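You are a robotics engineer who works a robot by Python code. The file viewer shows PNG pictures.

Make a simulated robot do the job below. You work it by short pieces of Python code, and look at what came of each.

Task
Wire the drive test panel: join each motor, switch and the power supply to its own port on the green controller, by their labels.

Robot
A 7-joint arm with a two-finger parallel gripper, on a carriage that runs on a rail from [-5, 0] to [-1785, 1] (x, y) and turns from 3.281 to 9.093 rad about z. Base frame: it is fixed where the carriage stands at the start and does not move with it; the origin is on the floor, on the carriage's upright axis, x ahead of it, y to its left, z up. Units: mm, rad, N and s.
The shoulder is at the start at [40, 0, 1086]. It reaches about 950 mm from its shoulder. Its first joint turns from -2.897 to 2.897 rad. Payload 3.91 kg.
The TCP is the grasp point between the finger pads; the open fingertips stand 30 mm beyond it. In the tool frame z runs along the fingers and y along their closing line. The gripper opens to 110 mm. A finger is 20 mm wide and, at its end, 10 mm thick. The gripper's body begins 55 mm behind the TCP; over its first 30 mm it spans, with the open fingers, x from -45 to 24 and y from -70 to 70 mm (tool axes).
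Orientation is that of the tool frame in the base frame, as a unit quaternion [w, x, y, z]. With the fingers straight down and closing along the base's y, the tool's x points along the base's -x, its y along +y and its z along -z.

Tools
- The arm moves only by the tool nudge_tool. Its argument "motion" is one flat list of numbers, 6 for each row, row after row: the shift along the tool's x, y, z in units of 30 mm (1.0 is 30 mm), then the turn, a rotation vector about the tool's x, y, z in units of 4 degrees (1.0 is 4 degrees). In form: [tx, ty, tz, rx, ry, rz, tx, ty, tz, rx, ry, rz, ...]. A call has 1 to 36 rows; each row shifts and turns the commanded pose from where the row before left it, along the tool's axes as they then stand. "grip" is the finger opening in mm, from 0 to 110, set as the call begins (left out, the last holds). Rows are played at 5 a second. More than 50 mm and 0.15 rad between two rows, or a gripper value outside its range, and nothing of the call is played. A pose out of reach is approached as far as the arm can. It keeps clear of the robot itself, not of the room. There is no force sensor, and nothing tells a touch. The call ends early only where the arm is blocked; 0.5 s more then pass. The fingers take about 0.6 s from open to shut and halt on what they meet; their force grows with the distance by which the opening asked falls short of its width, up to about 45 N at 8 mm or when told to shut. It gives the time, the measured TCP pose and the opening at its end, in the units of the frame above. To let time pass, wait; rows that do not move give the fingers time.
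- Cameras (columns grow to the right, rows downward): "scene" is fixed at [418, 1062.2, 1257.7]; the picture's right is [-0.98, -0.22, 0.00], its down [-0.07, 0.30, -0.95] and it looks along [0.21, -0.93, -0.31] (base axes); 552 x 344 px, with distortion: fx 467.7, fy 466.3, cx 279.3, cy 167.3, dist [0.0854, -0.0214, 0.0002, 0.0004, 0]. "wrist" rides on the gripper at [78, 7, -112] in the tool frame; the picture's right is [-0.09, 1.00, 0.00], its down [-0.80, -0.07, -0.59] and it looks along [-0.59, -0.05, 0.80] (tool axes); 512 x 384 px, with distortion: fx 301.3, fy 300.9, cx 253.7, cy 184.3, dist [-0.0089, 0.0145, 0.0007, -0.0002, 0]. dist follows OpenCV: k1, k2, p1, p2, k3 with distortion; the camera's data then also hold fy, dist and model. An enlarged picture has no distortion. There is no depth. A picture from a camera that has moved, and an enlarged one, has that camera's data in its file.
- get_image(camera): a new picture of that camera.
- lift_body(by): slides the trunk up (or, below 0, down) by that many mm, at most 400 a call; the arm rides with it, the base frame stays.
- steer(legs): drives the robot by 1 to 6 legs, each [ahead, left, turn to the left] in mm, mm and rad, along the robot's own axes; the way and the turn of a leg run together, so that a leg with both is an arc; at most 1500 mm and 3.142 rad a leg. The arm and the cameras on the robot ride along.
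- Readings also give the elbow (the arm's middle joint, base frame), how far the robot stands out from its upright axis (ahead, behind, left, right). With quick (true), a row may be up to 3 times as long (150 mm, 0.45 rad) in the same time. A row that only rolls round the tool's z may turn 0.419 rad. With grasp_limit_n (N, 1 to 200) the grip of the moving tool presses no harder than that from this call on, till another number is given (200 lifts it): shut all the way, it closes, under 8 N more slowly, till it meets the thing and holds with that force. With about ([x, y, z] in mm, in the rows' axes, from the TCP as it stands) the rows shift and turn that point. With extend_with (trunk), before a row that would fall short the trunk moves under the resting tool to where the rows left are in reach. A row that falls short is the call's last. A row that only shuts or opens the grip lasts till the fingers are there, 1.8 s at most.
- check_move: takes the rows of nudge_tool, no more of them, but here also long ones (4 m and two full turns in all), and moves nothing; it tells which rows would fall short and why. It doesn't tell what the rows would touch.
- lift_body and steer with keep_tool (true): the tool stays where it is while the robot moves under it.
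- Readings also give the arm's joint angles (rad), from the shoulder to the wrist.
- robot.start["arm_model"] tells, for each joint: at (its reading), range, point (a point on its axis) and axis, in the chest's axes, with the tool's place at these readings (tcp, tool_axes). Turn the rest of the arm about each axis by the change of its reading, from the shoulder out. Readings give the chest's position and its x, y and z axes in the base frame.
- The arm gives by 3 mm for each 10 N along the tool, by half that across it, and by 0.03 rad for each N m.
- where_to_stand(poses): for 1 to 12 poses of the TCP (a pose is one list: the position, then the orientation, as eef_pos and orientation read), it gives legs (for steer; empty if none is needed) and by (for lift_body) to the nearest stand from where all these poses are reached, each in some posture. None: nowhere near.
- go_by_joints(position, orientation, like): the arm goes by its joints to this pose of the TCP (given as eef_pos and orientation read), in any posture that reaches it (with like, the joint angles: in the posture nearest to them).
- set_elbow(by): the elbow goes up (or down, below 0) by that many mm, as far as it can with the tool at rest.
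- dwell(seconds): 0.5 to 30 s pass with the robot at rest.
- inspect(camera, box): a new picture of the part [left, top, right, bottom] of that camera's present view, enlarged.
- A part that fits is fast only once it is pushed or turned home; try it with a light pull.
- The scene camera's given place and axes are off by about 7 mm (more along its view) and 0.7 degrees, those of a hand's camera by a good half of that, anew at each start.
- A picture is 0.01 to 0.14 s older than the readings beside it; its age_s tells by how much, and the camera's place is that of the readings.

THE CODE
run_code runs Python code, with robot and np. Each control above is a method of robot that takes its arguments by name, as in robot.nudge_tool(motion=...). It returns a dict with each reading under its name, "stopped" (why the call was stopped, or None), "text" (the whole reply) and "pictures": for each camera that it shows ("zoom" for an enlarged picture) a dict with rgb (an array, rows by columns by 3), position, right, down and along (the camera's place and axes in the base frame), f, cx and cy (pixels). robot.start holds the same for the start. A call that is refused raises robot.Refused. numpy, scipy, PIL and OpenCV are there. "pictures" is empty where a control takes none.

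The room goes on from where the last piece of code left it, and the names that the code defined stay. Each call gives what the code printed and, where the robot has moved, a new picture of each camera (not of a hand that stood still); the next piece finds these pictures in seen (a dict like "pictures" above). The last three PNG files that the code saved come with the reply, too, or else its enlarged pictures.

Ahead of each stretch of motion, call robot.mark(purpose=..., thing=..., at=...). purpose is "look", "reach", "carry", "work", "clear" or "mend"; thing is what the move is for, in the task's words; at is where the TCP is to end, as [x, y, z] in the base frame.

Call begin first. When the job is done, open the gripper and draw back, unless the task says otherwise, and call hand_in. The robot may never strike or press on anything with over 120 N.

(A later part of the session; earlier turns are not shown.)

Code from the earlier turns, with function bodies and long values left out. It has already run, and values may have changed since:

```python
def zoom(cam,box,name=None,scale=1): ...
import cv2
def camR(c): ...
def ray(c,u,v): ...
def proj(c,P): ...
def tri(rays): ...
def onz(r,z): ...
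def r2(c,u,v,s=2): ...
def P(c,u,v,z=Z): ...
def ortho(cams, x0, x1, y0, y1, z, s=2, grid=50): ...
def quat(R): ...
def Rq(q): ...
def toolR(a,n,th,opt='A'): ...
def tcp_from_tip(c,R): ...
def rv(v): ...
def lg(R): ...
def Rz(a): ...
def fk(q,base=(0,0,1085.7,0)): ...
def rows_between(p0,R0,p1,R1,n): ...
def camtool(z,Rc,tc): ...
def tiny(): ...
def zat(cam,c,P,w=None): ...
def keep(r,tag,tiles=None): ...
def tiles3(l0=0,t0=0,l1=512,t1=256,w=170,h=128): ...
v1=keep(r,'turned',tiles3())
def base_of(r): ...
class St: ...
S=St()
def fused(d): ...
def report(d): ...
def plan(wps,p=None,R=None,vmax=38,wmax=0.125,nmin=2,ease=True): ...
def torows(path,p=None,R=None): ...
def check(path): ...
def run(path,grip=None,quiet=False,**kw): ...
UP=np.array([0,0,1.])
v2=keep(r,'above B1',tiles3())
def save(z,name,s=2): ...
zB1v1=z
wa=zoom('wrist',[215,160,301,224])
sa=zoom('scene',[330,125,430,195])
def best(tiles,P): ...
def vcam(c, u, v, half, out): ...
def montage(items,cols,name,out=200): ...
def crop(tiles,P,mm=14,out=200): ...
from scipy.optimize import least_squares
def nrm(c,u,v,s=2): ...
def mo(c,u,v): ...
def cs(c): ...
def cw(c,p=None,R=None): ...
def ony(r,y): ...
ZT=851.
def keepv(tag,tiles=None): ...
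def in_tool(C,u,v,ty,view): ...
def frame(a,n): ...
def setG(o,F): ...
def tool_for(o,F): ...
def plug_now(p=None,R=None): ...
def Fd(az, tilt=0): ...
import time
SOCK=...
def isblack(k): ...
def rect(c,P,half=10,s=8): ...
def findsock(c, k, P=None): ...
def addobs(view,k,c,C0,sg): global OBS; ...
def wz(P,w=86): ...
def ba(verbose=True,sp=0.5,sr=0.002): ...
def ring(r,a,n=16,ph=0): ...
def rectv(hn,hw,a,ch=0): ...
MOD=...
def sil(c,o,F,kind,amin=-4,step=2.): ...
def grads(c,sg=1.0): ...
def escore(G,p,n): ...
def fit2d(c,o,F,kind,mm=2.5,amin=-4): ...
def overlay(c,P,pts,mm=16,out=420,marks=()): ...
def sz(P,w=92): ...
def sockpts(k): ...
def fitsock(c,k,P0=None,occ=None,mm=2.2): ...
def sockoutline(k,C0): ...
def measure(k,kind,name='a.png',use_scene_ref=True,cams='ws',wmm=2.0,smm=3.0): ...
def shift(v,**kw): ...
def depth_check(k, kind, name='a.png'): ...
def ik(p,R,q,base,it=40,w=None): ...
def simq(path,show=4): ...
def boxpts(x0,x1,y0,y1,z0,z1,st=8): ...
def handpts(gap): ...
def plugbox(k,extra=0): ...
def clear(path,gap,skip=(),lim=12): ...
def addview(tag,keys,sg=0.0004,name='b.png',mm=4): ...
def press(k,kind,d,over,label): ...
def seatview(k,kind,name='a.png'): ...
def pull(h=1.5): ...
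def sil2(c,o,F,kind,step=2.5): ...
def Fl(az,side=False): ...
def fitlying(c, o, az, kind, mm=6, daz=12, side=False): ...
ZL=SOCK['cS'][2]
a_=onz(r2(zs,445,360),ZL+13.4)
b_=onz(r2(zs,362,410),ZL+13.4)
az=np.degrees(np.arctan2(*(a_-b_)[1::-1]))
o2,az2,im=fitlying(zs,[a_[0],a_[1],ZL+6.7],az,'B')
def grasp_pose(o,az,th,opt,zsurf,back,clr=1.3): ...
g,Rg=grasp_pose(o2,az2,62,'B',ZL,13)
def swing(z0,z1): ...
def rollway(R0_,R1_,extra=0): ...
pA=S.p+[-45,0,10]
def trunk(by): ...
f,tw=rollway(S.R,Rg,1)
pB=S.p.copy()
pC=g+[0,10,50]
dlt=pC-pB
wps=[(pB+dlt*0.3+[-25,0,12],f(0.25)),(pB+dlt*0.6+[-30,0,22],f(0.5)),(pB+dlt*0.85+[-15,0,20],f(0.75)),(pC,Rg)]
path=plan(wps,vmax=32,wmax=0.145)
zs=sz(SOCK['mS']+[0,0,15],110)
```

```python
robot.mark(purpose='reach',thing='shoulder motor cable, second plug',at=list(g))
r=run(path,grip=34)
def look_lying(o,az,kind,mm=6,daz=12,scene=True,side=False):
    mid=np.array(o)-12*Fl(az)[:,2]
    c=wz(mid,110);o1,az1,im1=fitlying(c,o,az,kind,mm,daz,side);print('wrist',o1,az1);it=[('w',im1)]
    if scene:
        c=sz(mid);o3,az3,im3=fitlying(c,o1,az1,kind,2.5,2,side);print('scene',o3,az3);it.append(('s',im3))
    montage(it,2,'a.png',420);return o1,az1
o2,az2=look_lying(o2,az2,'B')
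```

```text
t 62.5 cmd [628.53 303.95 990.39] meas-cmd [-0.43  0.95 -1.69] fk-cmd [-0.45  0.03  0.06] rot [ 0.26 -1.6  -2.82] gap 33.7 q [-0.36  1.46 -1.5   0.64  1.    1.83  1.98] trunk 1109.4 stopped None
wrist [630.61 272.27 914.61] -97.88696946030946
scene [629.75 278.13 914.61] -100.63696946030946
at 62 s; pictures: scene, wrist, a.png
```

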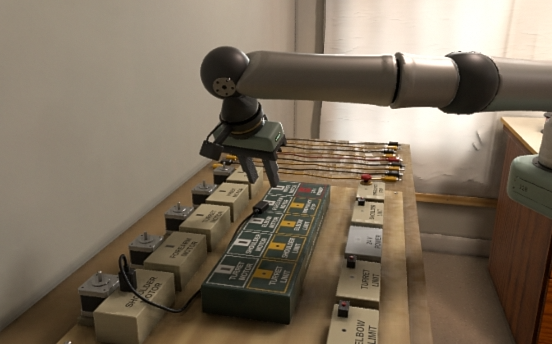

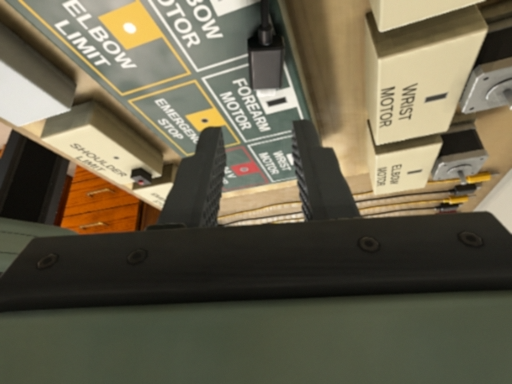

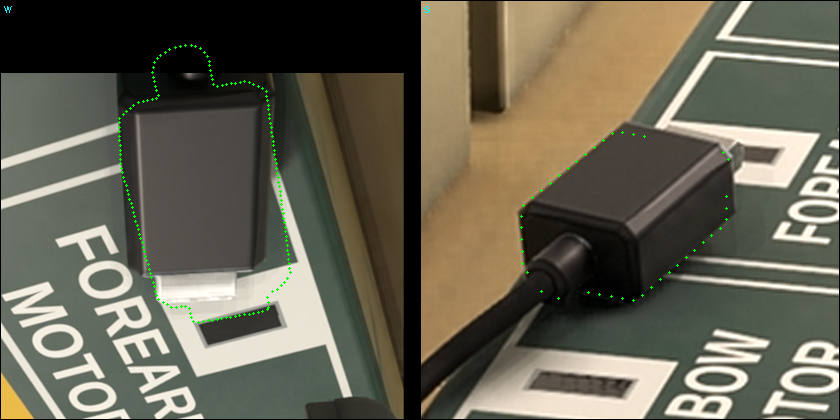

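```python
o2,az2=look_lying([627,280,914.6],-110,'B',mm=8,daz=10)
```

```text
wrist [629.5  282.87 914.6 ] -107.5
scene [629.11 278.12 914.6 ] -103.0
at 62 s; pictures: a.png
```

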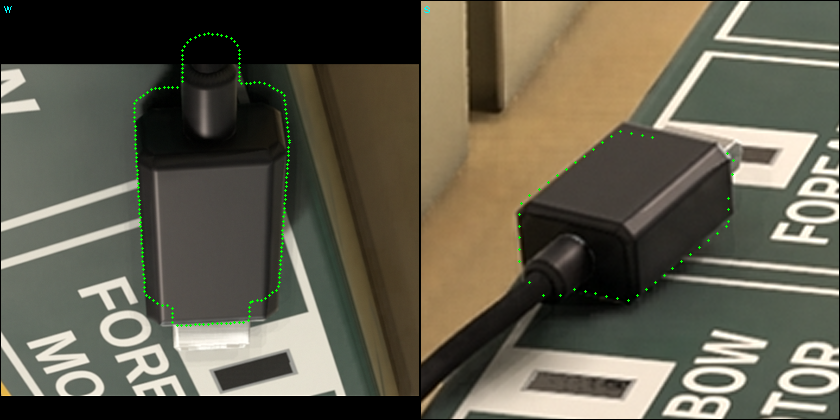

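```python
from scipy.spatial import ConvexHull
def hull_edges(V):
    h=ConvexHull(V);E={}
    for s_,eq in zip(h.simplices,h.equations):
        for i in range(3): E.setdefault(tuple(sorted((s_[i],s_[(i+1)%3]))),[]).append(eq)
    return [(V[a],V[b],e[0],e[1]) for (a,b),e in E.items() if len(e)==2 and e[0][:3]@e[1][:3]<0.995],h.equations
def prep():
    for m in MOD.values(): m['E']={k:hull_edges(m[k]) for k in('pin','body','tail')}
prep()
def vis_edges(c,o,F,kind,step=0.35,amin=-99,parts=('pin','body','tail')):
    C=F.T@(c['position']-o);X=[];T=[];Wt=[];Pn=[]
    for k in parts:
        for a,b,e1,e2 in MOD[kind]['E'][k][0]:
            f1,f2=e1[:3]@C+e1[3]>0,e2[:3]@C+e2[3]>0
            if not(f1 or f2): continue
            w=1. if f1!=f2 else (0.5 if e1[:3]@e2[:3]<0.85 and k=='body' else 0)
            if w==0: continue
            L=np.linalg.norm(b-a);n=max(1,int(L/step));t=(np.arange(n)+.5)/n
            X.append(a+np.outer(t,b-a));T.append(np.tile((b-a)/L,(n,1)));Wt.append(np.full(n,w));Pn+=[k]*n
    X,T,Wt,Pn=np.vstack(X),np.vstack(T),np.concatenate(Wt),np.array(Pn);ok=X[:,2]>amin
    for k in('pin','body','tail'):
        eq=MOD[kind]['E'][k][1];num=-(X@eq[:,:3].T+eq[:,3]+0.03);den=(C-X)@eq[:,:3].T
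        with np.errstate(divide='ignore',invalid='ignore'): t=num/den
        lo=np.where(den<0,t,0).max(1);hi=np.where(den>0,t,1).min(1);ok&=~((np.maximum(lo,0)<hi)&(Pn!=k))
    X,T,Wt=X[ok],T[ok],Wt[ok];p=proj(c,o+X@F.T);t=proj(c,o+(X+0.1*T)@F.T)-p;l=np.linalg.norm(t,axis=1);t/=l[:,None]
    return p,np.c_[t[:,1],-t[:,0]],Wt*l/l.max(),X
def wscore(G,p,n,w,Sx): return (escore(G,p[None]+Sx[:,None],n[None])**1.5*w).sum(1)/w.sum()
def fitlying(c,o,az,kind,mm=6,daz=12,side=False):
    o=np.array(o,float);kk=c['f']/((o-c['position'])@c['along']);mid=o-12*Fl(az)[:,2]
    for rad,st,das,sg in((mm*kk,max(1,mm*kk/22),np.arange(-daz,daz+.1,2),max(1.2,mm*kk/26)),(max(3,mm*kk/16),0.6,np.arange(-2,2.1,0.5),1.0),(1,0.25,np.arange(-.5,.6,0.25),1.0)):
        G=grads(c,sg);g=np.arange(-rad,rad+1e-6,st);Sx=np.stack(np.meshgrid(g,g),-1).reshape(-1,2);b=(-1,)
        for da in das:
            F=Fl(az+da,side);p,n,w,_=vis_edges(c,mid+12*F[:,2],F,kind,0.7);s_=wscore(G,p,n,w,Sx)
            if s_.max()>b[0]: b=(s_.max(),da,Sx[s_.argmax()])
        az+=b[1];mid=onz(ray(c,*(proj(c,mid)[0]+b[2])),mid[2])
    F=Fl(az,side);o=mid+12*F[:,2];return o,az,overlay(c,mid,vis_edges(c,o,F,kind,0.6)[0],mm=30)
o2,az2=look_lying([627,280,914.6],-108,'B',mm=8,daz=10)
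```

```text
wrist [628.4  278.98 914.6 ] -107.0
scene [629.21 275.75 914.6 ] -105.0
at 62 s; pictures: a.png
```

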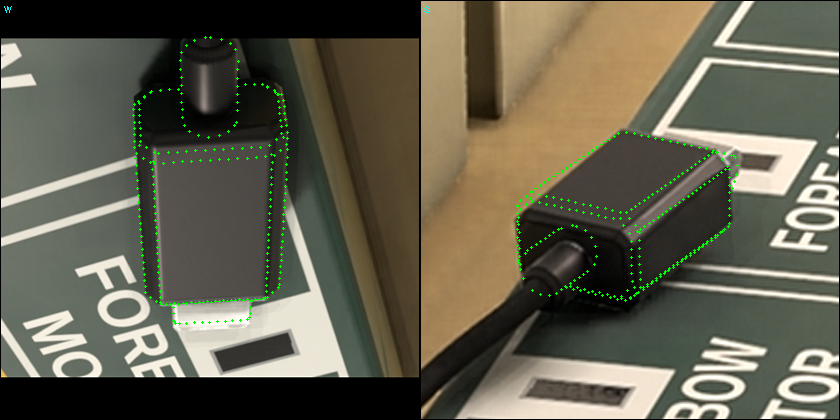

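```python
from scipy.optimize import minimize
def fit6(cams,o,F,kind,amin=None,sig=(3,3,3,.15,.15,.15),starts=None,parts=('pin','body','tail'),sgs=(2.5,1.0)):
    # x = shift in plug axes (mm), turn about the plug's axes through its middle
    amin=amin or [-99]*len(cams);sig=np.array(sig,float);res=[]
    def pose(x,o,F): F1=F@rv(x[3:]);return o+F@x[:3]-10*F[:,2]+10*F1[:,2],F1
    GG={sg:[grads(c,sg) for c in cams] for sg in sgs}
    for x0 in starts or [np.zeros(6)]:
        x=np.array(x0,float)
        for sg in sgs:
            o1,F1=pose(x,o,F);V=[vis_edges(c,o1,F1,kind,0.5,am,parts) for c,am in zip(cams,amin)]
            def cost(y):
                xx=y*[1,1,1,.04,.04,.04];o2_,F2=pose(xx,o,F);s_=0
                for c,G,(p,n,w,X) in zip(cams,GG[sg],V): s_+=np.log((escore(G,proj(c,o2_+X@F2.T),n)**1.5*w).sum()/w.sum())
                return -s_*60+0.5*((xx/sig)**2).sum()
            y0=x/[1,1,1,.04,.04,.04]
            so=minimize(cost,y0,method='Nelder-Mead',options=dict(initial_simplex=np.r_[[y0],y0+np.diag(np.minimum(0.25*sg,sig/[1,1,1,.04,.04,.04]))],xatol=0.01,fatol=0.005,maxfev=900));x=so.x*[1,1,1,.04,.04,.04]
        res.append((so.fun,x))
    x=min(res,key=lambda t:t[0])[1];o1,F1=pose(x,o,F)
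    return o1,F1,x,[('',overlay(c,o1-10*F1[:,2],vis_edges(c,o1,F1,kind,0.7,am,parts)[0],mm=28)) for c,am in zip(cams,amin)]
mid=o2-12*Fl(az2)[:,2];cams=[wz(mid,110),sz(mid)]
o3,F3,x,it=fit6(cams,o2,Fl(az2),'B',starts=[np.zeros(6),[1,0,0,0,.12,0],[1,0,-1,0,.2,0],[1,0,0,0,-.12,0],[1,0,-1,0,.06,0]])
print(o3,F3,x[:3],np.degrees(x[3:]));montage(it,2,'a.png',420)
```

```text
[628.03 278.15 916.37] [[ 0.05 -0.95 -0.3 ]
 [ 0.11  0.3  -0.95]
 [ 0.99  0.01  0.11]] [0.62 0.06 0.97] [-0.33  6.58 -0.83]
at 62 s; pictures: a.png
```

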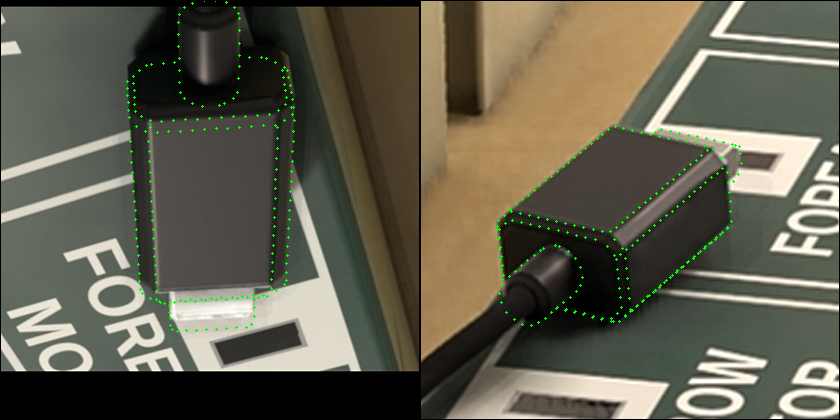

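```python
az2=np.degrees(np.arctan2(F3[1,2],F3[0,2]));o2=o3+[0.2,0.6,0]
g,Rg=grasp_pose(o2,az2,62,'B',ZL,15.5,clr=1.8)
path=plan([(g+[0,0,22],Rg),(g,Rg)],vmax=16);print(check(path))
r=run(path,grip=32)
r=run([(S.p,S.R)],grip=0)
setG(o2,F3)
def inhand(kind,use='ws',starts=None,amin=(-99,-99),name='a.png',sig=(2,1,3,.1,.15,.05),w=110):
    o,F=plug_now();mid=o-10*F[:,2];cams=[wz(mid,w) if c=='w' else sz(mid) for c in use]
    o1,F1,x,it=fit6(cams,o,F,kind,amin=list(amin)[:len(cams)],starts=starts,sig=sig);print('shift',x[:3],'turn deg',np.degrees(x[3:]));montage(it,2,name,420);return o1,F1
o1,F1=inhand('B',starts=[np.zeros(6),[0,0,0,0,-.06,0],[0,0,0,0,-.11,0]])
```

```text
every row is in reach
t 64.0 cmd [637.02 307.   940.89] meas-cmd [-1.12  0.2   0.81] fk-cmd [-0.53 -0.47  0.15] rot [-4.23 -1.24 -4.97] gap 31.7 q [-0.28  1.52 -1.44  0.5   1.02  1.82  2.12] trunk 1109.4 stopped None
t 64.5 cmd [637.02 307.   940.89] meas-cmd [ 0.08  0.4  -1.19] fk-cmd [-0.9   0.84 -1.15] rot [-4.23 -1.24 -4.97] gap 18.6 q [-0.28  1.52 -1.44  0.49  1.02  1.82  2.12] trunk 1109.4 stopped None
shift [-0.83  0.03  0.57] turn deg [-0.12 -1.92  0.38]
at 65 s; pictures: scene, wrist, a.png
```

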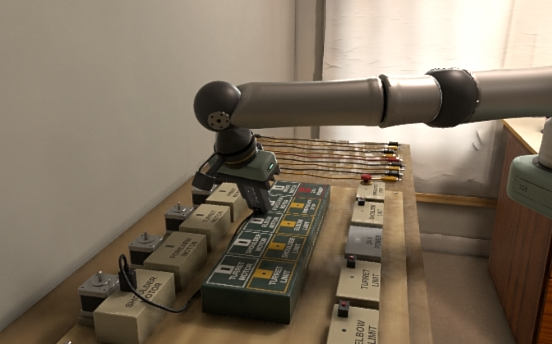

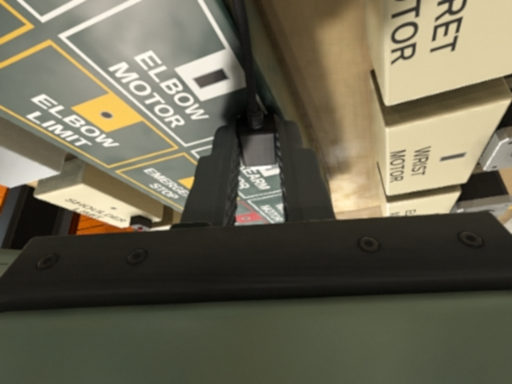

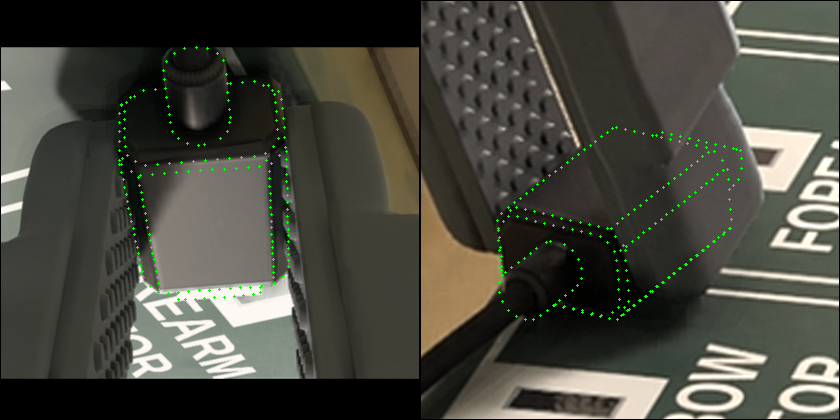

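```python
cA=cw(wa,v2);cB=cs(sa);cC=cw(zB1v1,v1)
oo,FF,x,it=fit6([cA,cB,cC],np.array([379.8,-33.7,858.]),Fl(180.7),'B',sig=(.5,1,1,.01,.01,.03));print(oo,x)
it=[('',overlay(c,oo-12*FF[:,2],vis_edges(c,oo,FF,'B',0.7)[0],mm=26,out=560)) for c in (cA,cB)]
montage(it,2,'a.png',560)
o,F=plug_now();cD=wz(o-10*F[:,2],86);save(cD,'b.png')
```

```text
[379.81 -34.23 857.99] [ 0.11 -0.48 -0.    0.   -0.01  0.02]
at 65 s; pictures: a.png, b.png
```

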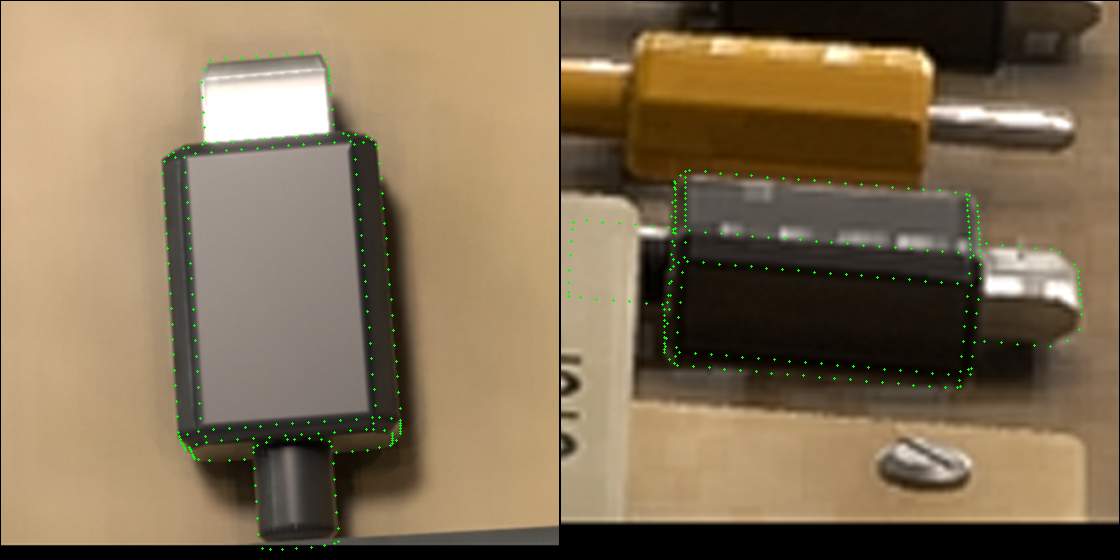

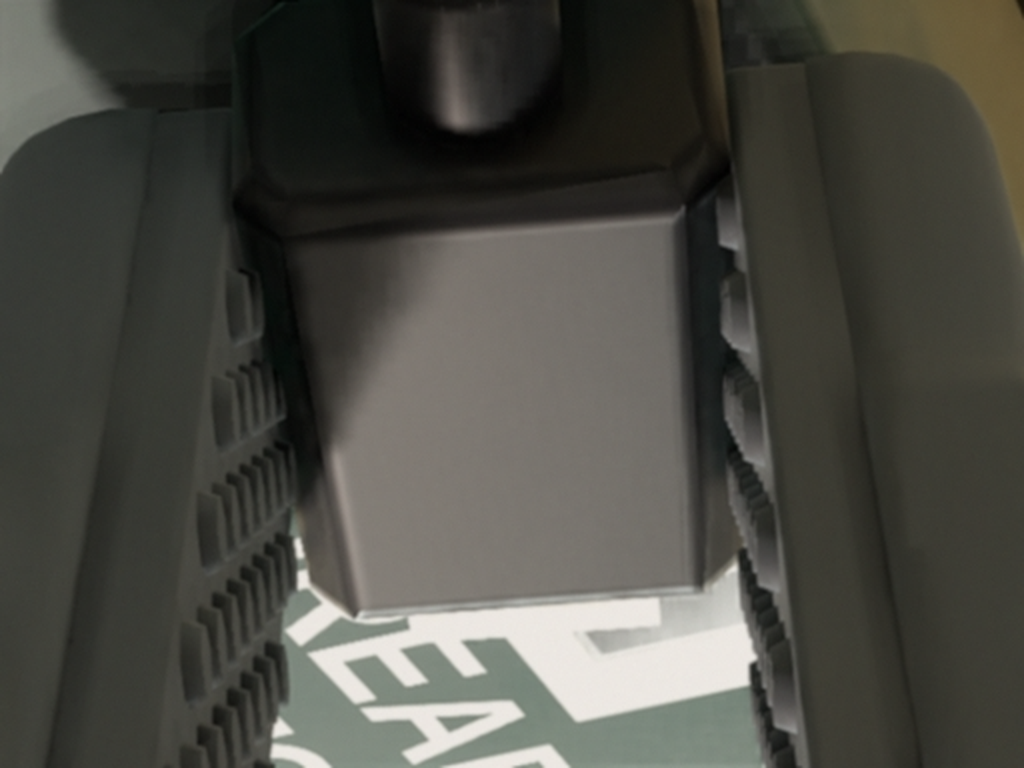

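```python
def pnp(obs,o,F,sig=(3,1,3,.05,.3,.05)):
    # obs: (camera, u, v (in the 2x picture), point in plug axes, sigma px)
    def pose(x): F1=F@rv(x[3:]);return o+F@x[:3]-10*F[:,2]+10*F1[:,2],F1
    def res(x):
        o1,F1=pose(x);return np.r_[np.concatenate([(proj(c,o1+F1@np.array(X,float))[0]*2+.5-(u,v))/sg for c,u,v,X,sg in obs]),x/np.array(sig)]
    so=least_squares(res,np.zeros(6));sd=np.sqrt(np.diag(np.linalg.inv(so.jac.T@so.jac)))
    print('shift',so.x[:3],'turn',np.degrees(so.x[3:]),'sd',sd[:3],np.degrees(sd[3:]),'res',so.fun[:-6].round(1));return pose(so.x)
o,F=plug_now()
print(proj(cD,o+F@np.array([6.7,7.5,-26.4]))*2)
o1,F1=pnp([(cD,287,238,(6.7,7.45,-26.4),3),(cD,685,207,(6.7,-7.45,-26.4),3),(cD,360,612,(6.7,7.45,-1.2),3),(cD,700,589,(6.7,-7.45,-1.2),3),(cD,535,633,(1.1,0,9.5),4)],o,F)
print(F1[:,2],np.degrees(np.arcsin(F1[2,2])))
```

```text
[[299.01 268.36]]
shift [ 3.67 -0.29 -6.31] turn [-0.2  -0.93  0.55] sd [0.65 0.09 0.85] [0.23 0.39 0.56] res [ 1.  -0.1 -0.7 -0.  -0.3  0.4 -0.5 -0.1  0.7 -0.2]
[-0.3  -0.95  0.1 ] 5.6549047681356654
at 65 s; pictures: none, as the robot has not moved
```

```python
setG(o1,F1);print(o1,S.Go,np.degrees(np.arccos(S.GF[2,2])))
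for nm,X in (('front corner',(-10,0,30)),('rear corner',(10,0,30)),('box',(-44,0,-58))): print(nm,S.GF.T@(np.array(X)-S.Go))
print(clear([tool_for(SOCK['cS'],Fd(270))],18.6))
mid=o1-10*F1[:,2];cE_=sz(mid);cW_=wz(mid,110)
montage([('',overlay(c,mid,vis_edges(c,o1,F1,'B',0.7)[0],mm=28,out=560)) for c in (cW_,cE_)],2,'a.png',560)
```

```text
[630.5  285.03 919.13] [-10.01   0.31  29.97] 67.65509588361122
front corner [-0.03  0.31 -0.  ]
rear corner [ -7.64   0.34 -18.5 ]
box [94.29  0.74 -2.01]
{('finger', 'ctrl'): (0.3, 0), ('body', 'ctrl'): (1.0, 0)}
at 65 s; pictures: a.png
```

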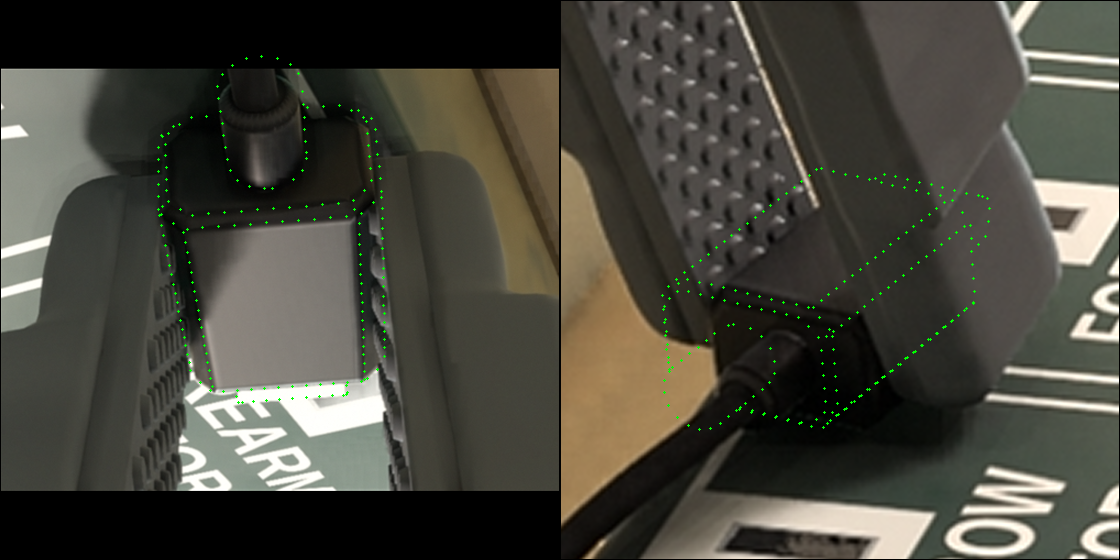

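```python
o1,F1=pnp([(cD,287,238,(6.7,7.85,-26.7),3),(cD,685,207,(6.7,-7.85,-26.7),3),(cD,360,612,(6.7,7.85,-0.9),3),(cD,700,589,(6.7,-7.85,-0.9),3),(cD,535,633,(1.1,0,9.5),4)],o2,F3,sig=(.8,.8,.8,.02,.3,.02))
print(o1,np.degrees(np.arcsin(F1[2,2])));setG(o1,F1)
t=SOCK['cS'];o,F=plug_now()
wps=[tool_for(o+[0,5,22],Fd(az2,90)),tool_for((628,335,975),Fd(262,55)),tool_for((627,400,975),Fd(268,12)),tool_for(t+[0,0,36],Fd(270))]
path=plan(wps,vmax=26);print(len(path),check(path+[tool_for(t,Fd(270))]),clear(path+[tool_for(t,Fd(270))],18.6))
robot.mark(purpose='carry',thing='shoulder motor cable, second plug, to the SHOULDER MOTOR port',at=list(tool_for(t,Fd(270))[0]))
r=run(path)
o1,F1=inhand('B',starts=[np.zeros(6),[0,0,0,0,-.04,0],[0,0,0,0,.04,0]])
print(F1[:,2])
```

```text
shift [-0.63 -0.1  -0.7 ] turn [-0.15  0.13  0.51] sd [0.41 0.08 0.53] [0.23 0.34 0.52] res [ 0.8  0.  -0.5 -0.1 -0.7  0.6 -0.  -0.2  0.6 -0.3]
[628.47 279.33 915.68] 6.719002667829499
16 every row is in reach {('finger', 'ctrl'): (6.0, 16), ('body', 'ctrl'): (4.9, 16)}
t 68.2 cmd [626.95 389.28 969.72] meas-cmd [-0.15  0.02  0.78] fk-cmd [-0.59 -0.51 -0.61] rot [ 1.34 -2.52  0.12] gap 18.6 q [-0.27  1.2  -0.83  1.37  2.09  1.58  0.94] trunk 1109.4 stopped None
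shift [ 1.08  0.42 -0.89] turn deg [-0.86 -0.69 -1.11]
[-0.02  0.01 -1.  ]
at 68 s; pictures: scene, wrist, a.png
```

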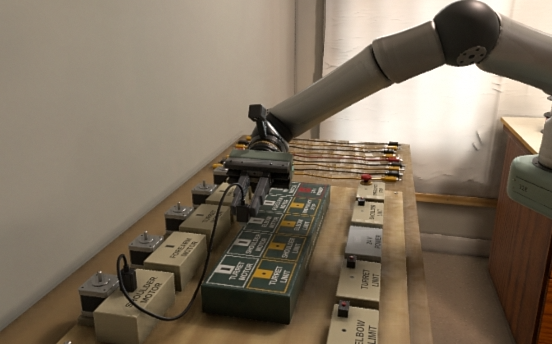

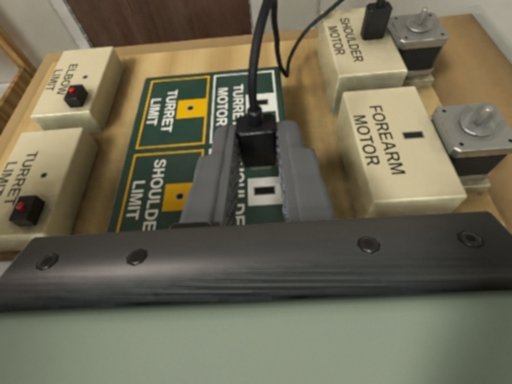

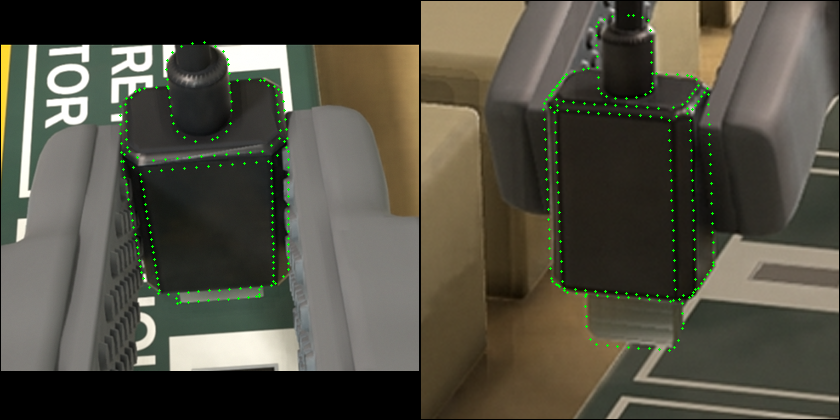

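```python
o,F=plug_now();setG(o+0.8*(o1+9.5*F1[:,2]-o-9.5*F[:,2]),F)
r=run(plan([tool_for(t+[0,0,14.5],Fd(270))],vmax=12))
d=measure('cS','B')
```

```text
t 69.4 cmd [627.53 389.96 947.5 ] meas-cmd [0.27 0.74 0.4 ] fk-cmd [-0.66  0.22  0.29] rot [-0.62 -2.89 -1.85] gap 18.6 q [-0.26  1.24 -0.81  1.36  2.09  1.56  0.91] trunk 1109.4 stopped None
w plug shift mm [0.52 0.11] socket shift mm [0.71 0.4 ]
s plug shift mm [ 0.17 -1.5 ] socket shift mm [ 0.01 -0.06]
tip - socket [-0.08 -0.56  6.31] correction [-0.08 -0.56  1.31] resid [ 0.04 -0.01  0.04  0.02]
at 69 s; pictures: scene, wrist, a.png
```

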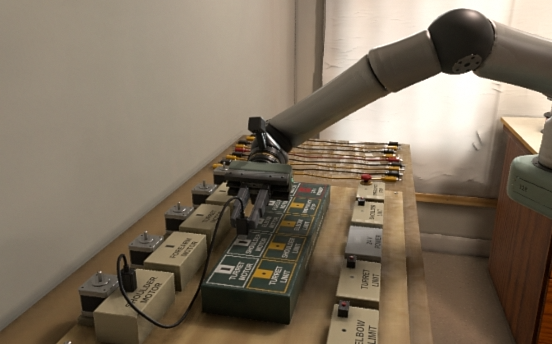

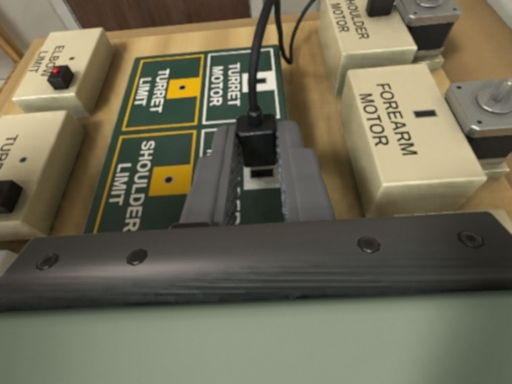

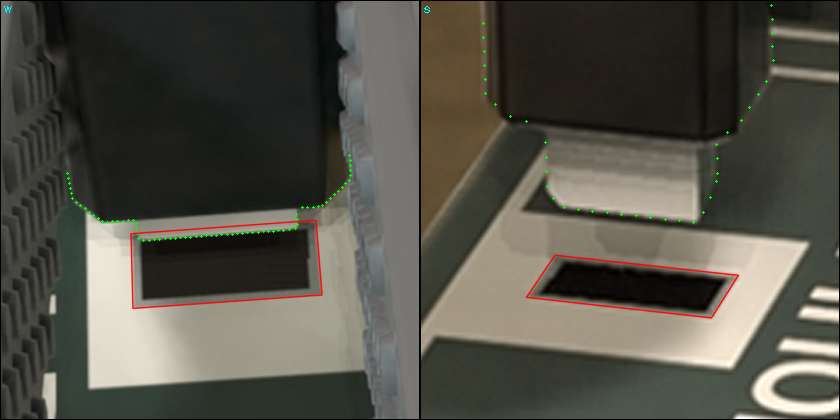

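```python
r=press('cS','B',d,5.5,'press the black plug home in the SHOULDER MOTOR port')
seatview('cS','B')
```

```text
t 71.3 cmd [627.61 390.52 926.19] meas-cmd [-0.11 -0.32  6.01] fk-cmd [ 0.36 -0.63  4.82] rot [14.66 -5.69 -0.29] gap 18.6 q [-0.25  1.28 -0.81  1.34  2.13  1.57  0.89] trunk 1112.2 stopped None
gap to lid by scene 0.1
at 71 s; pictures: scene, wrist, a.png
```

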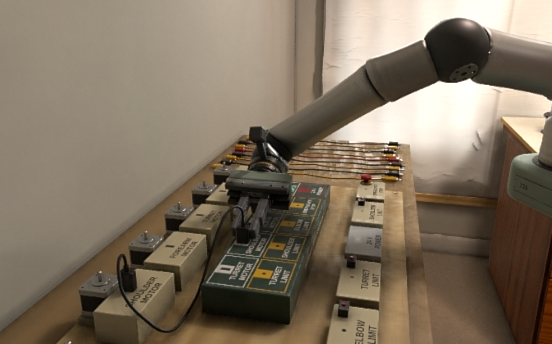

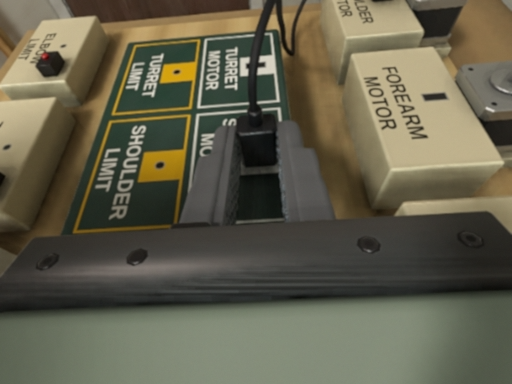

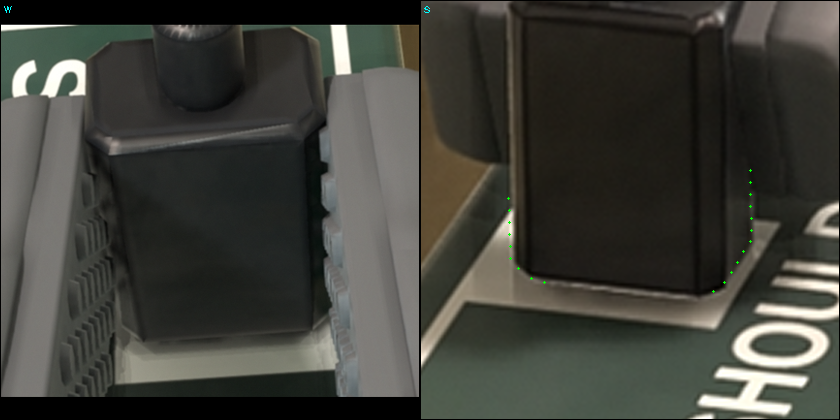

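```python
def gapcheck(k,kind):
    P=SOCK[k]+[0,0,5];F=plug_now()[1];c=sz(P)
    p,n,X,part=sil(c,SOCK[k],F,kind,-8);m=~part;G=grads(c);kk=c['f']/((P-c['position'])@c['along'])
    hs=np.arange(-1.5,10,0.1);J=proj(c,SOCK[k]+UP)[0]-proj(c,SOCK[k])[0]
    Sx=np.array([h*J+[du*kk,0] for h in hs for du in np.arange(-.6,.61,.2)]);j=escore(G,p[m][None]+Sx[:,None],n[m][None]).mean(1).argmax()
    return hs[j//7]
r=pull(1.5);print('gap',gapcheck('cS','B'))
plugbox('cS',10)
oY=np.array([383.4,-79.7,858.2]);c=sz(oY+[12,0,0]);oY,azY,im=fitlying(c,oY,180,'Y',mm=2,daz=2);print(oY,azY);montage([('s',im)],1,'a.png',420)
g,Rg=grasp_pose([383.4,-79.7,858.2],180,40,'A',ZT+0.3,11)
def transit(p_from,R_from,pC,Rg,extra=0,lift=40,side=(0,0,0),n=None):
    f,tw=rollway(R_from,Rg,extra);n=n or max(2,int(np.ceil(max(abs(tw),np.linalg.norm(swing(R_from[:,2],Rg[:,2])))/0.9)));d_=pC-p_from
    return [(p_from+d_*s+(np.array(side)+[0,0,lift])*np.sin(np.pi*s),f(s)) for s in np.arange(1,n+1)/n]
pA=S.p-42*S.R[:,2]+[0,0,12]
wps=[(pA,S.R)]+transit(pA,S.R,g+[0,0,55],Rg,0,lift=70)
path=plan(wps,vmax=38,wmax=0.14);print(len(path),check(path+[(g,Rg)]),clear(path+[(g,Rg)],30));simq(path,5)
```

```text
t 72.1 cmd [627.61 390.52 933.19] meas-cmd [-0.01  0.18 -0.49] fk-cmd [-0.02 -0.59 -0.87] rot [-2.58 -0.92 -2.22] gap 18.6 q [-0.26  1.27 -0.81  1.34  2.12  1.57  0.9 ] trunk 1111.2 stopped None
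gap 1.3322676295501878e-15
[383.64 -78.69 858.2 ] 182.25
17 every row is in reach {('finger', 'table'): (1.4, 17), ('finger', 'plugcS'): (5.3, 0)}
0 [-0.25  1.25 -0.82  1.37  2.1   1.59  0.9 ] elbow [ 324.  249. 1207.] 0.000
5 [-0.18  1.16 -1.07  1.5   1.69  1.98  0.56] elbow [ 332.  218. 1245.] 0.000
10 [-0.1   1.09 -1.09  1.54  0.95  2.   -0.18] elbow [ 339.  184. 1272.] 0.000
15 [-0.02  1.2  -1.08  1.67  0.54  1.68 -0.78] elbow [ 364.  168. 1233.] 0.000
16 [-0.02  1.21 -1.07  1.68  0.53  1.63 -0.82] elbow [ 366.  168. 1229.] 0.000
at 72 s; pictures: scene, wrist, a.png
```

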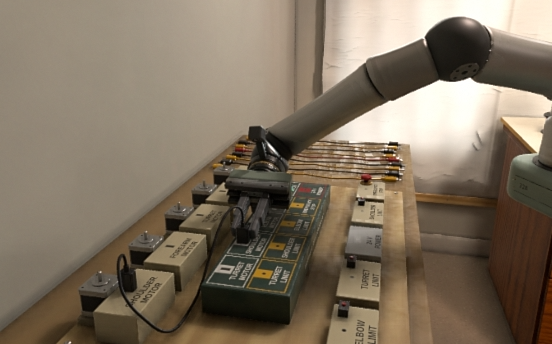

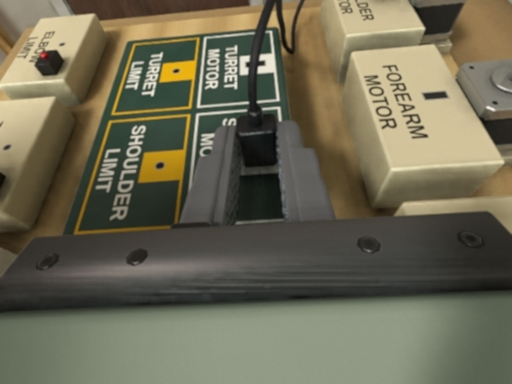

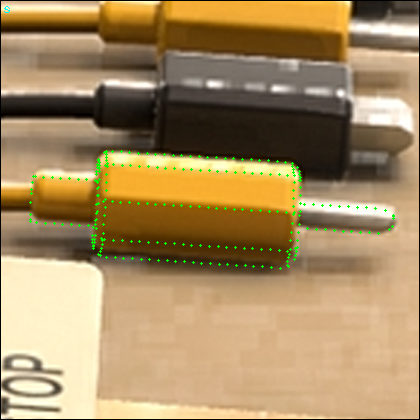

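```python
def steepen(wps,amt):
    out=[];n=len(wps)
    for i,(p,R) in enumerate(wps):
        s=(i+1)/n;out.append((p,rv(swing(R[:,2],-UP)*amt*np.sin(np.pi*s))@R))
    return out
wps=[(pA,S.R)]+steepen(transit(pA,S.R,g+[0,0,55],Rg,0,lift=70,n=3),0.4)
path=plan(wps,vmax=38,wmax=0.14);print(len(path),check(path+[(g,Rg)]),clear(path+[(g,Rg)],30))
robot.mark(purpose='clear',thing='black plug in the SHOULDER MOTOR port',at=list(pA))
run([(S.p,S.R)],grip=30,quiet=True)
robot.mark(purpose='reach',thing='yellow cable for the TURRET LIMIT, near plug',at=list(g))
r=run(path,grip=28)
oY,azY=look_lying([383.4,-79.7,858.2],180,'Y',mm=3,daz=4)
```

```text
18 every row is in reach {('finger', 'table'): (1.4, 18), ('finger', 'plugcS'): (5.5, 0)}
t 77.3 cmd [417.38 -79.7  934.54] meas-cmd [-0.38  0.7   0.46] fk-cmd [ 0.1  -0.52  1.41] rot [-1.69  2.76 -3.62] gap 27.6 q [-0.02  1.21 -1.08  1.68  0.53  1.64 -0.82] trunk 1111.8 stopped None
wrist [385.06 -79.33 858.2 ] 179.75
scene [383.61 -77.21 858.2 ] 178.0
at 77 s; pictures: scene, wrist, a.png
```

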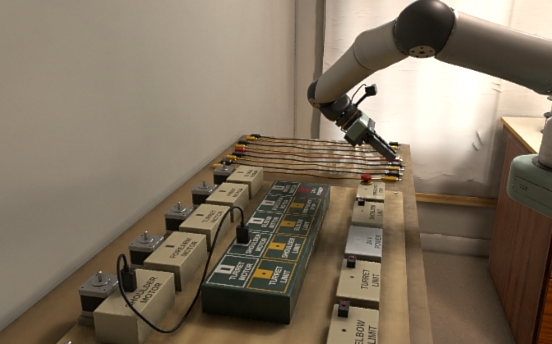

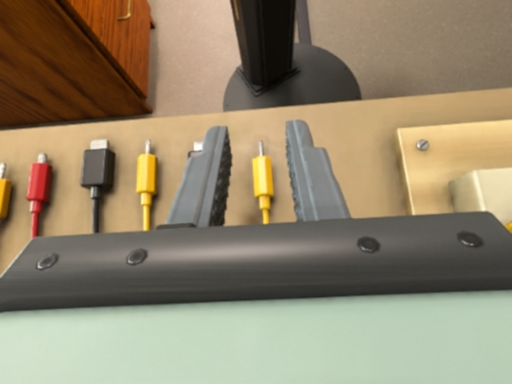

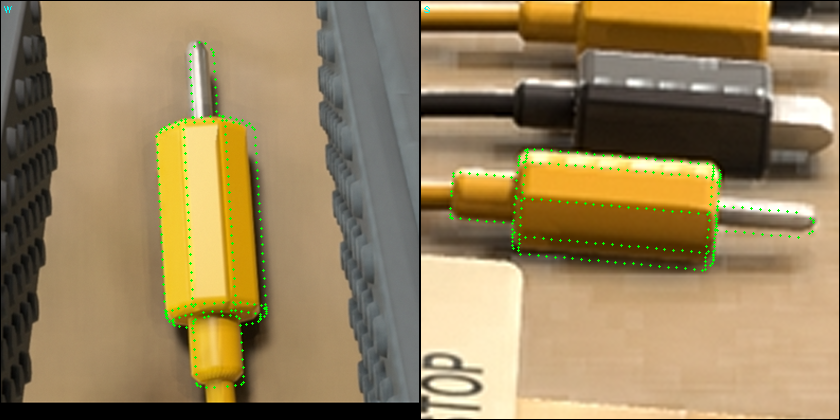

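```python
octb=np.r_[ring(6.2,0,8,np.pi/8),ring(7.1,-1,8,np.pi/8),ring(7.1,-26.9,8,np.pi/8),ring(6.2,-27.8,8,np.pi/8)]
MOD['Y']['body']=octb;MOD['R']['body']=octb.copy();MOD['Y']['tail']=np.r_[ring(3.3,-27.8),ring(3.3,-36.8)];prep()
ZT=851.7
oY,azY=look_lying([384.5,-79.7,858.3],180,'Y',mm=2,daz=2,scene=False)
def grab(o,az,th,opt,zs,back,kind,gap=None,clr=1.3,F=None):
    g,Rg=grasp_pose(o,az,th,opt,zs,back,clr)
    run(plan([(g+[0,0,20],Rg),(g,Rg)],vmax=18),grip=gap)
    run([(S.p,S.R)],grip=0);setG(o,Fl(az) if F is None else F)
grab(oY,azY,40,'A',ZT,11,'Y',clr=1.0)
o1,F1=inhand('Y','w',sig=(.7,1,2,.03,.03,.03),w=96)
```

```text
wrist [384.93 -79.94 858.3 ] 180.0
t 78.8 cmd [418.91 -79.94 879.64] meas-cmd [-0.31 -0.86  1.16] fk-cmd [-1.1  -1.57 -0.65] rot [-4.35  2.76 -4.59] gap 27.6 q [ 0.02  1.3  -1.01  1.65  0.59  1.58 -0.79] trunk 1108.2 stopped None
t 79.3 cmd [418.91 -79.94 879.64] meas-cmd [-0.31 -0.76  1.06] fk-cmd [-1.1  -1.47 -0.65] rot [-4.35  2.76 -4.59] gap 11.7 q [ 0.02  1.3  -1.01  1.65  0.59  1.58 -0.79] trunk 1108.2 stopped None
shift [-0.63  0.07  1.06] turn deg [ 0.29  1.29 -1.09]
at 79 s; pictures: scene, wrist, a.png
```

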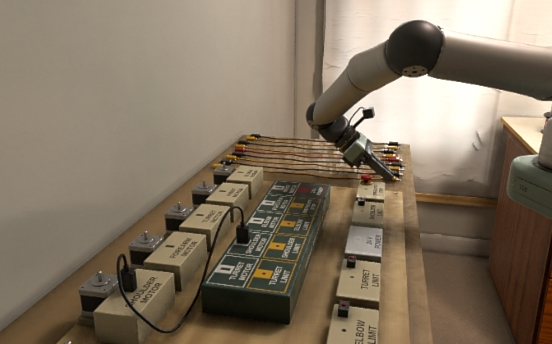

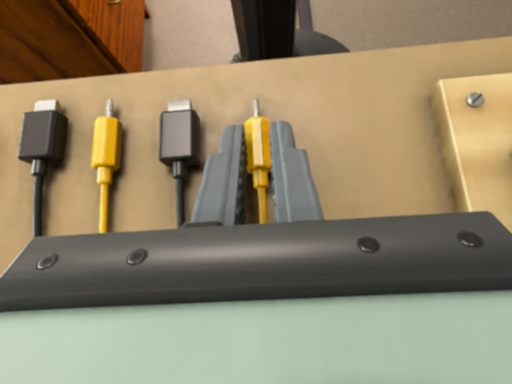

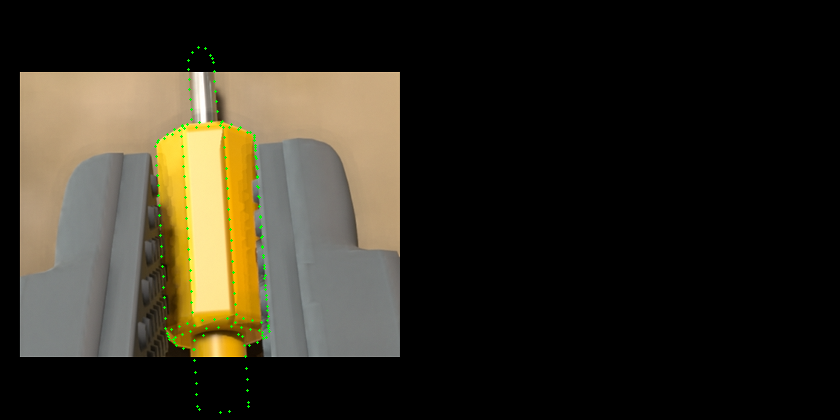

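```python
o,F=plug_now();setG(o1,F)
wps=[tool_for((388,-80,900),Fd(180,88)),tool_for((450,-74,1060),Fd(180,45)),tool_for((530,-55,1195),Fd(180,10)),tool_for((556,0,1285),Fd(180,0)),tool_for((556,110,1325),Fd(180,0))]
path=plan(wps,vmax=24);print(len(path),check(path))
robot.mark(purpose='carry',thing='yellow cable, first plug, to the TURRET LIMIT port',at=list(tool_for(SOCK['cTL'],Fd(180))[0]))
r=run(path)
def swingwatch(y,n=10):
    out=[]
    for i in range(n):
        c=robot.get_image(camera='scene')['pictures']['scene'];g=c['rgb'][95:128,260:345].astype(int)
        s_=g[-1,:,2]+0.0*g[-1,:,0];u=260+np.argmin(s_[:52]);out.append(round(ony(ray(cs(c),u,127),y)[0]));time.sleep(0.12)
    return out
print(swingwatch(110))
zs=sz((590,110,940),100);save(zs,'a.png',1.3)
```

```text
27 every row is in reach
t 85.2 cmd [ 534.25  109.98 1360.03] meas-cmd [-0.95  0.82 -0.23] fk-cmd [-0.25  0.64  0.56] rot [-0.68 -8.64  1.88] gap 11.7 q [-1.01  0.69 -2.02  1.67  0.96  1.15 -0.51] trunk 1111.7 stopped None
[570, 618, 655, 677, 668, 635, 590, 570, 570, 570]
at 87 s; pictures: scene, wrist, a.png
```

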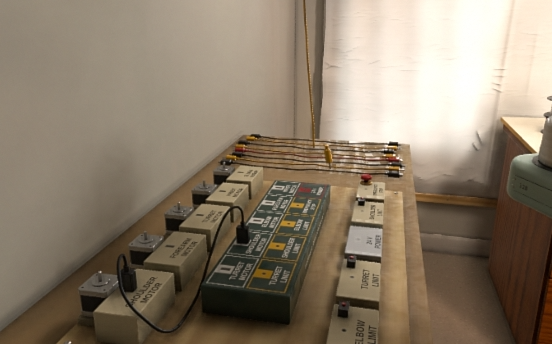

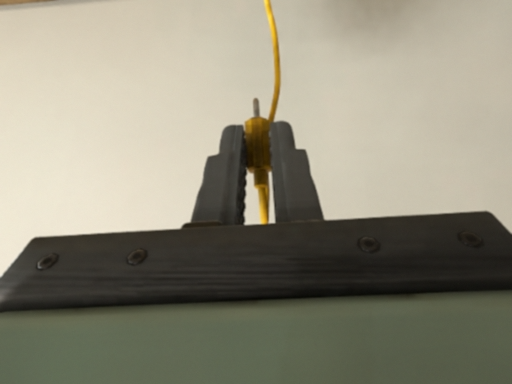

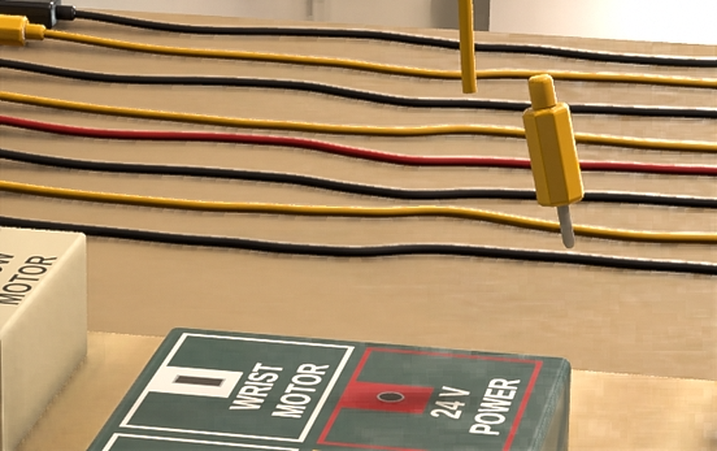

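```python
robot.dwell(seconds=6)
print(swingwatch(110))
zs=sz((590,110,940),100);save(zs,'a.png',1)
```

```text
[600, 624, 637, 637, 620, 596, 570, 570, 570, 570]
at 98 s; pictures: scene, wrist, a.png
```

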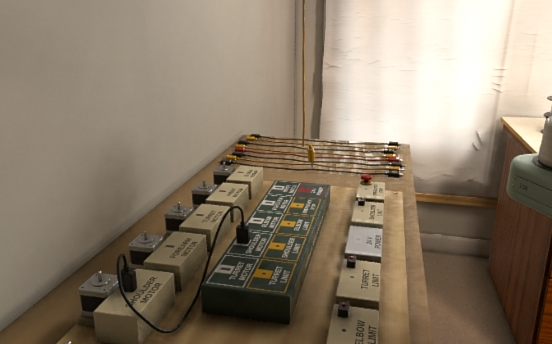

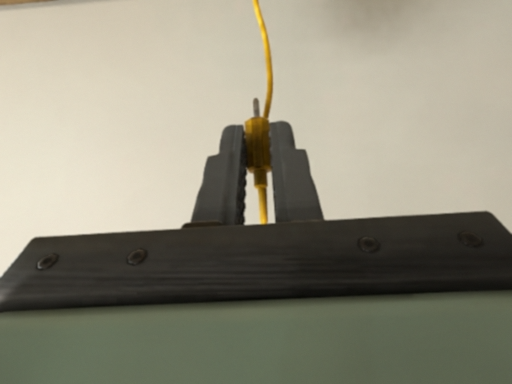

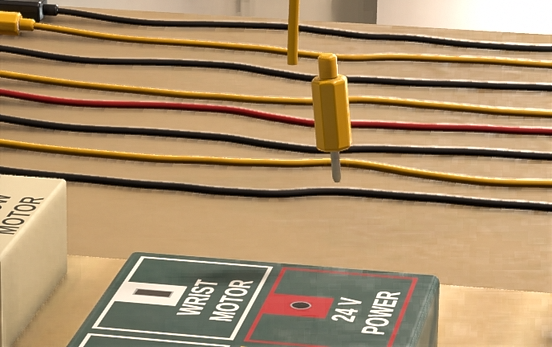

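```python
print(ony(ray(cs(zs),335,182),110))
robot.dwell(seconds=4)
t=SOCK['cTL']
wps=[tool_for((550,175,1308),Fd(180)),tool_for((548,195,1290),Fd(180)),tool_for((546,255,1230),Fd(180)),tool_for((546,390,1120),Fd(180)),tool_for((555,500,1020),Fd(180)),tool_for(t+[0,0,45],Fd(180))]
path=plan(wps,vmax=24);print(len(path),check(path),clear(path+[tool_for(t,Fd(180))],12))
r=run(path)
zs=zoom('scene',[200,160,340,290]);save(zs,'b.png',1.6)
o1,F1=inhand('Y',w=120);print(F1[:,2])
```

```text
[567.11 110.   937.98]
26 every row is in reach {('finger', 'ctrl'): (6.1, 26)}
t 110.7 cmd [548.84 501.25 987.96] meas-cmd [-0.44  1.65 -0.96] fk-cmd [ 0.29 -0.12 -1.14] rot [0.   0.25 0.  ] gap 11.7 q [-1.08  1.47 -1.53  1.39  1.31  0.86  0.25] trunk 1113.7 stopped None
shift [-1.07  0.04  0.53] turn deg [ 0.14  1.08 -0.37]
[-0.02 -0.   -1.  ]
at 111 s; pictures: scene, wrist, b.png, a.png
```

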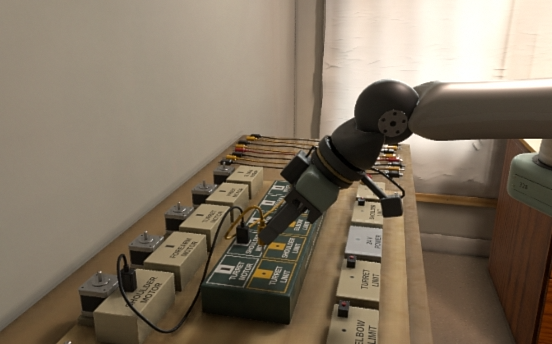

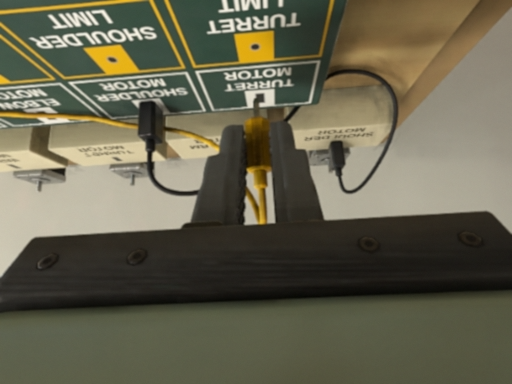

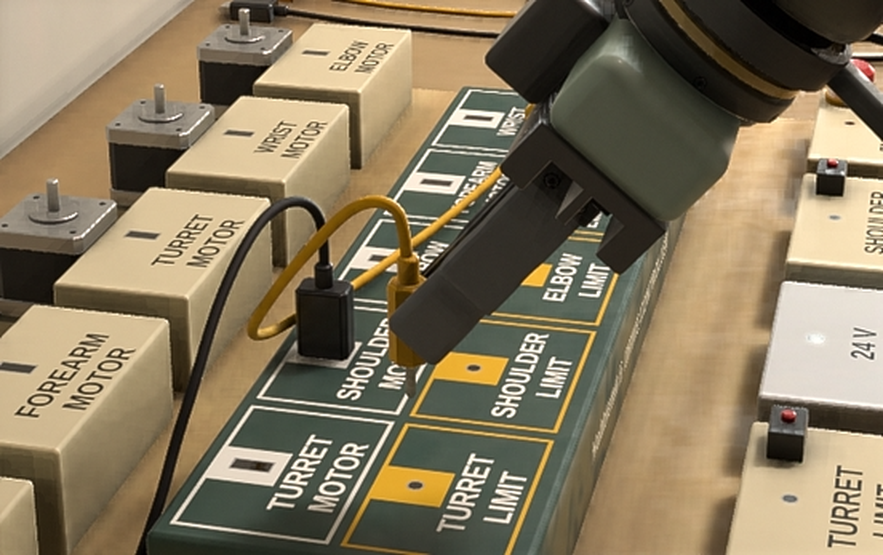

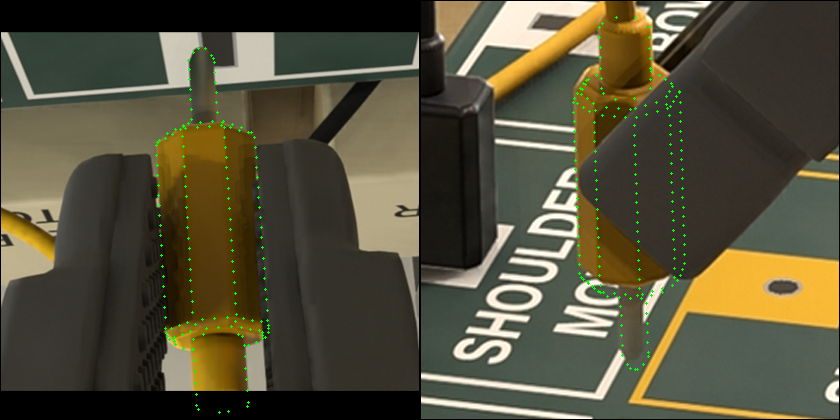

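```python
zs=zoom('scene',[205,195,290,255]);save(zs,'a.png',2)
zw=zoom('wrist',[110,90,310,230]);save(zw,'b.png',1.6)
```

```text
at 111 s; pictures: a.png, b.png
```

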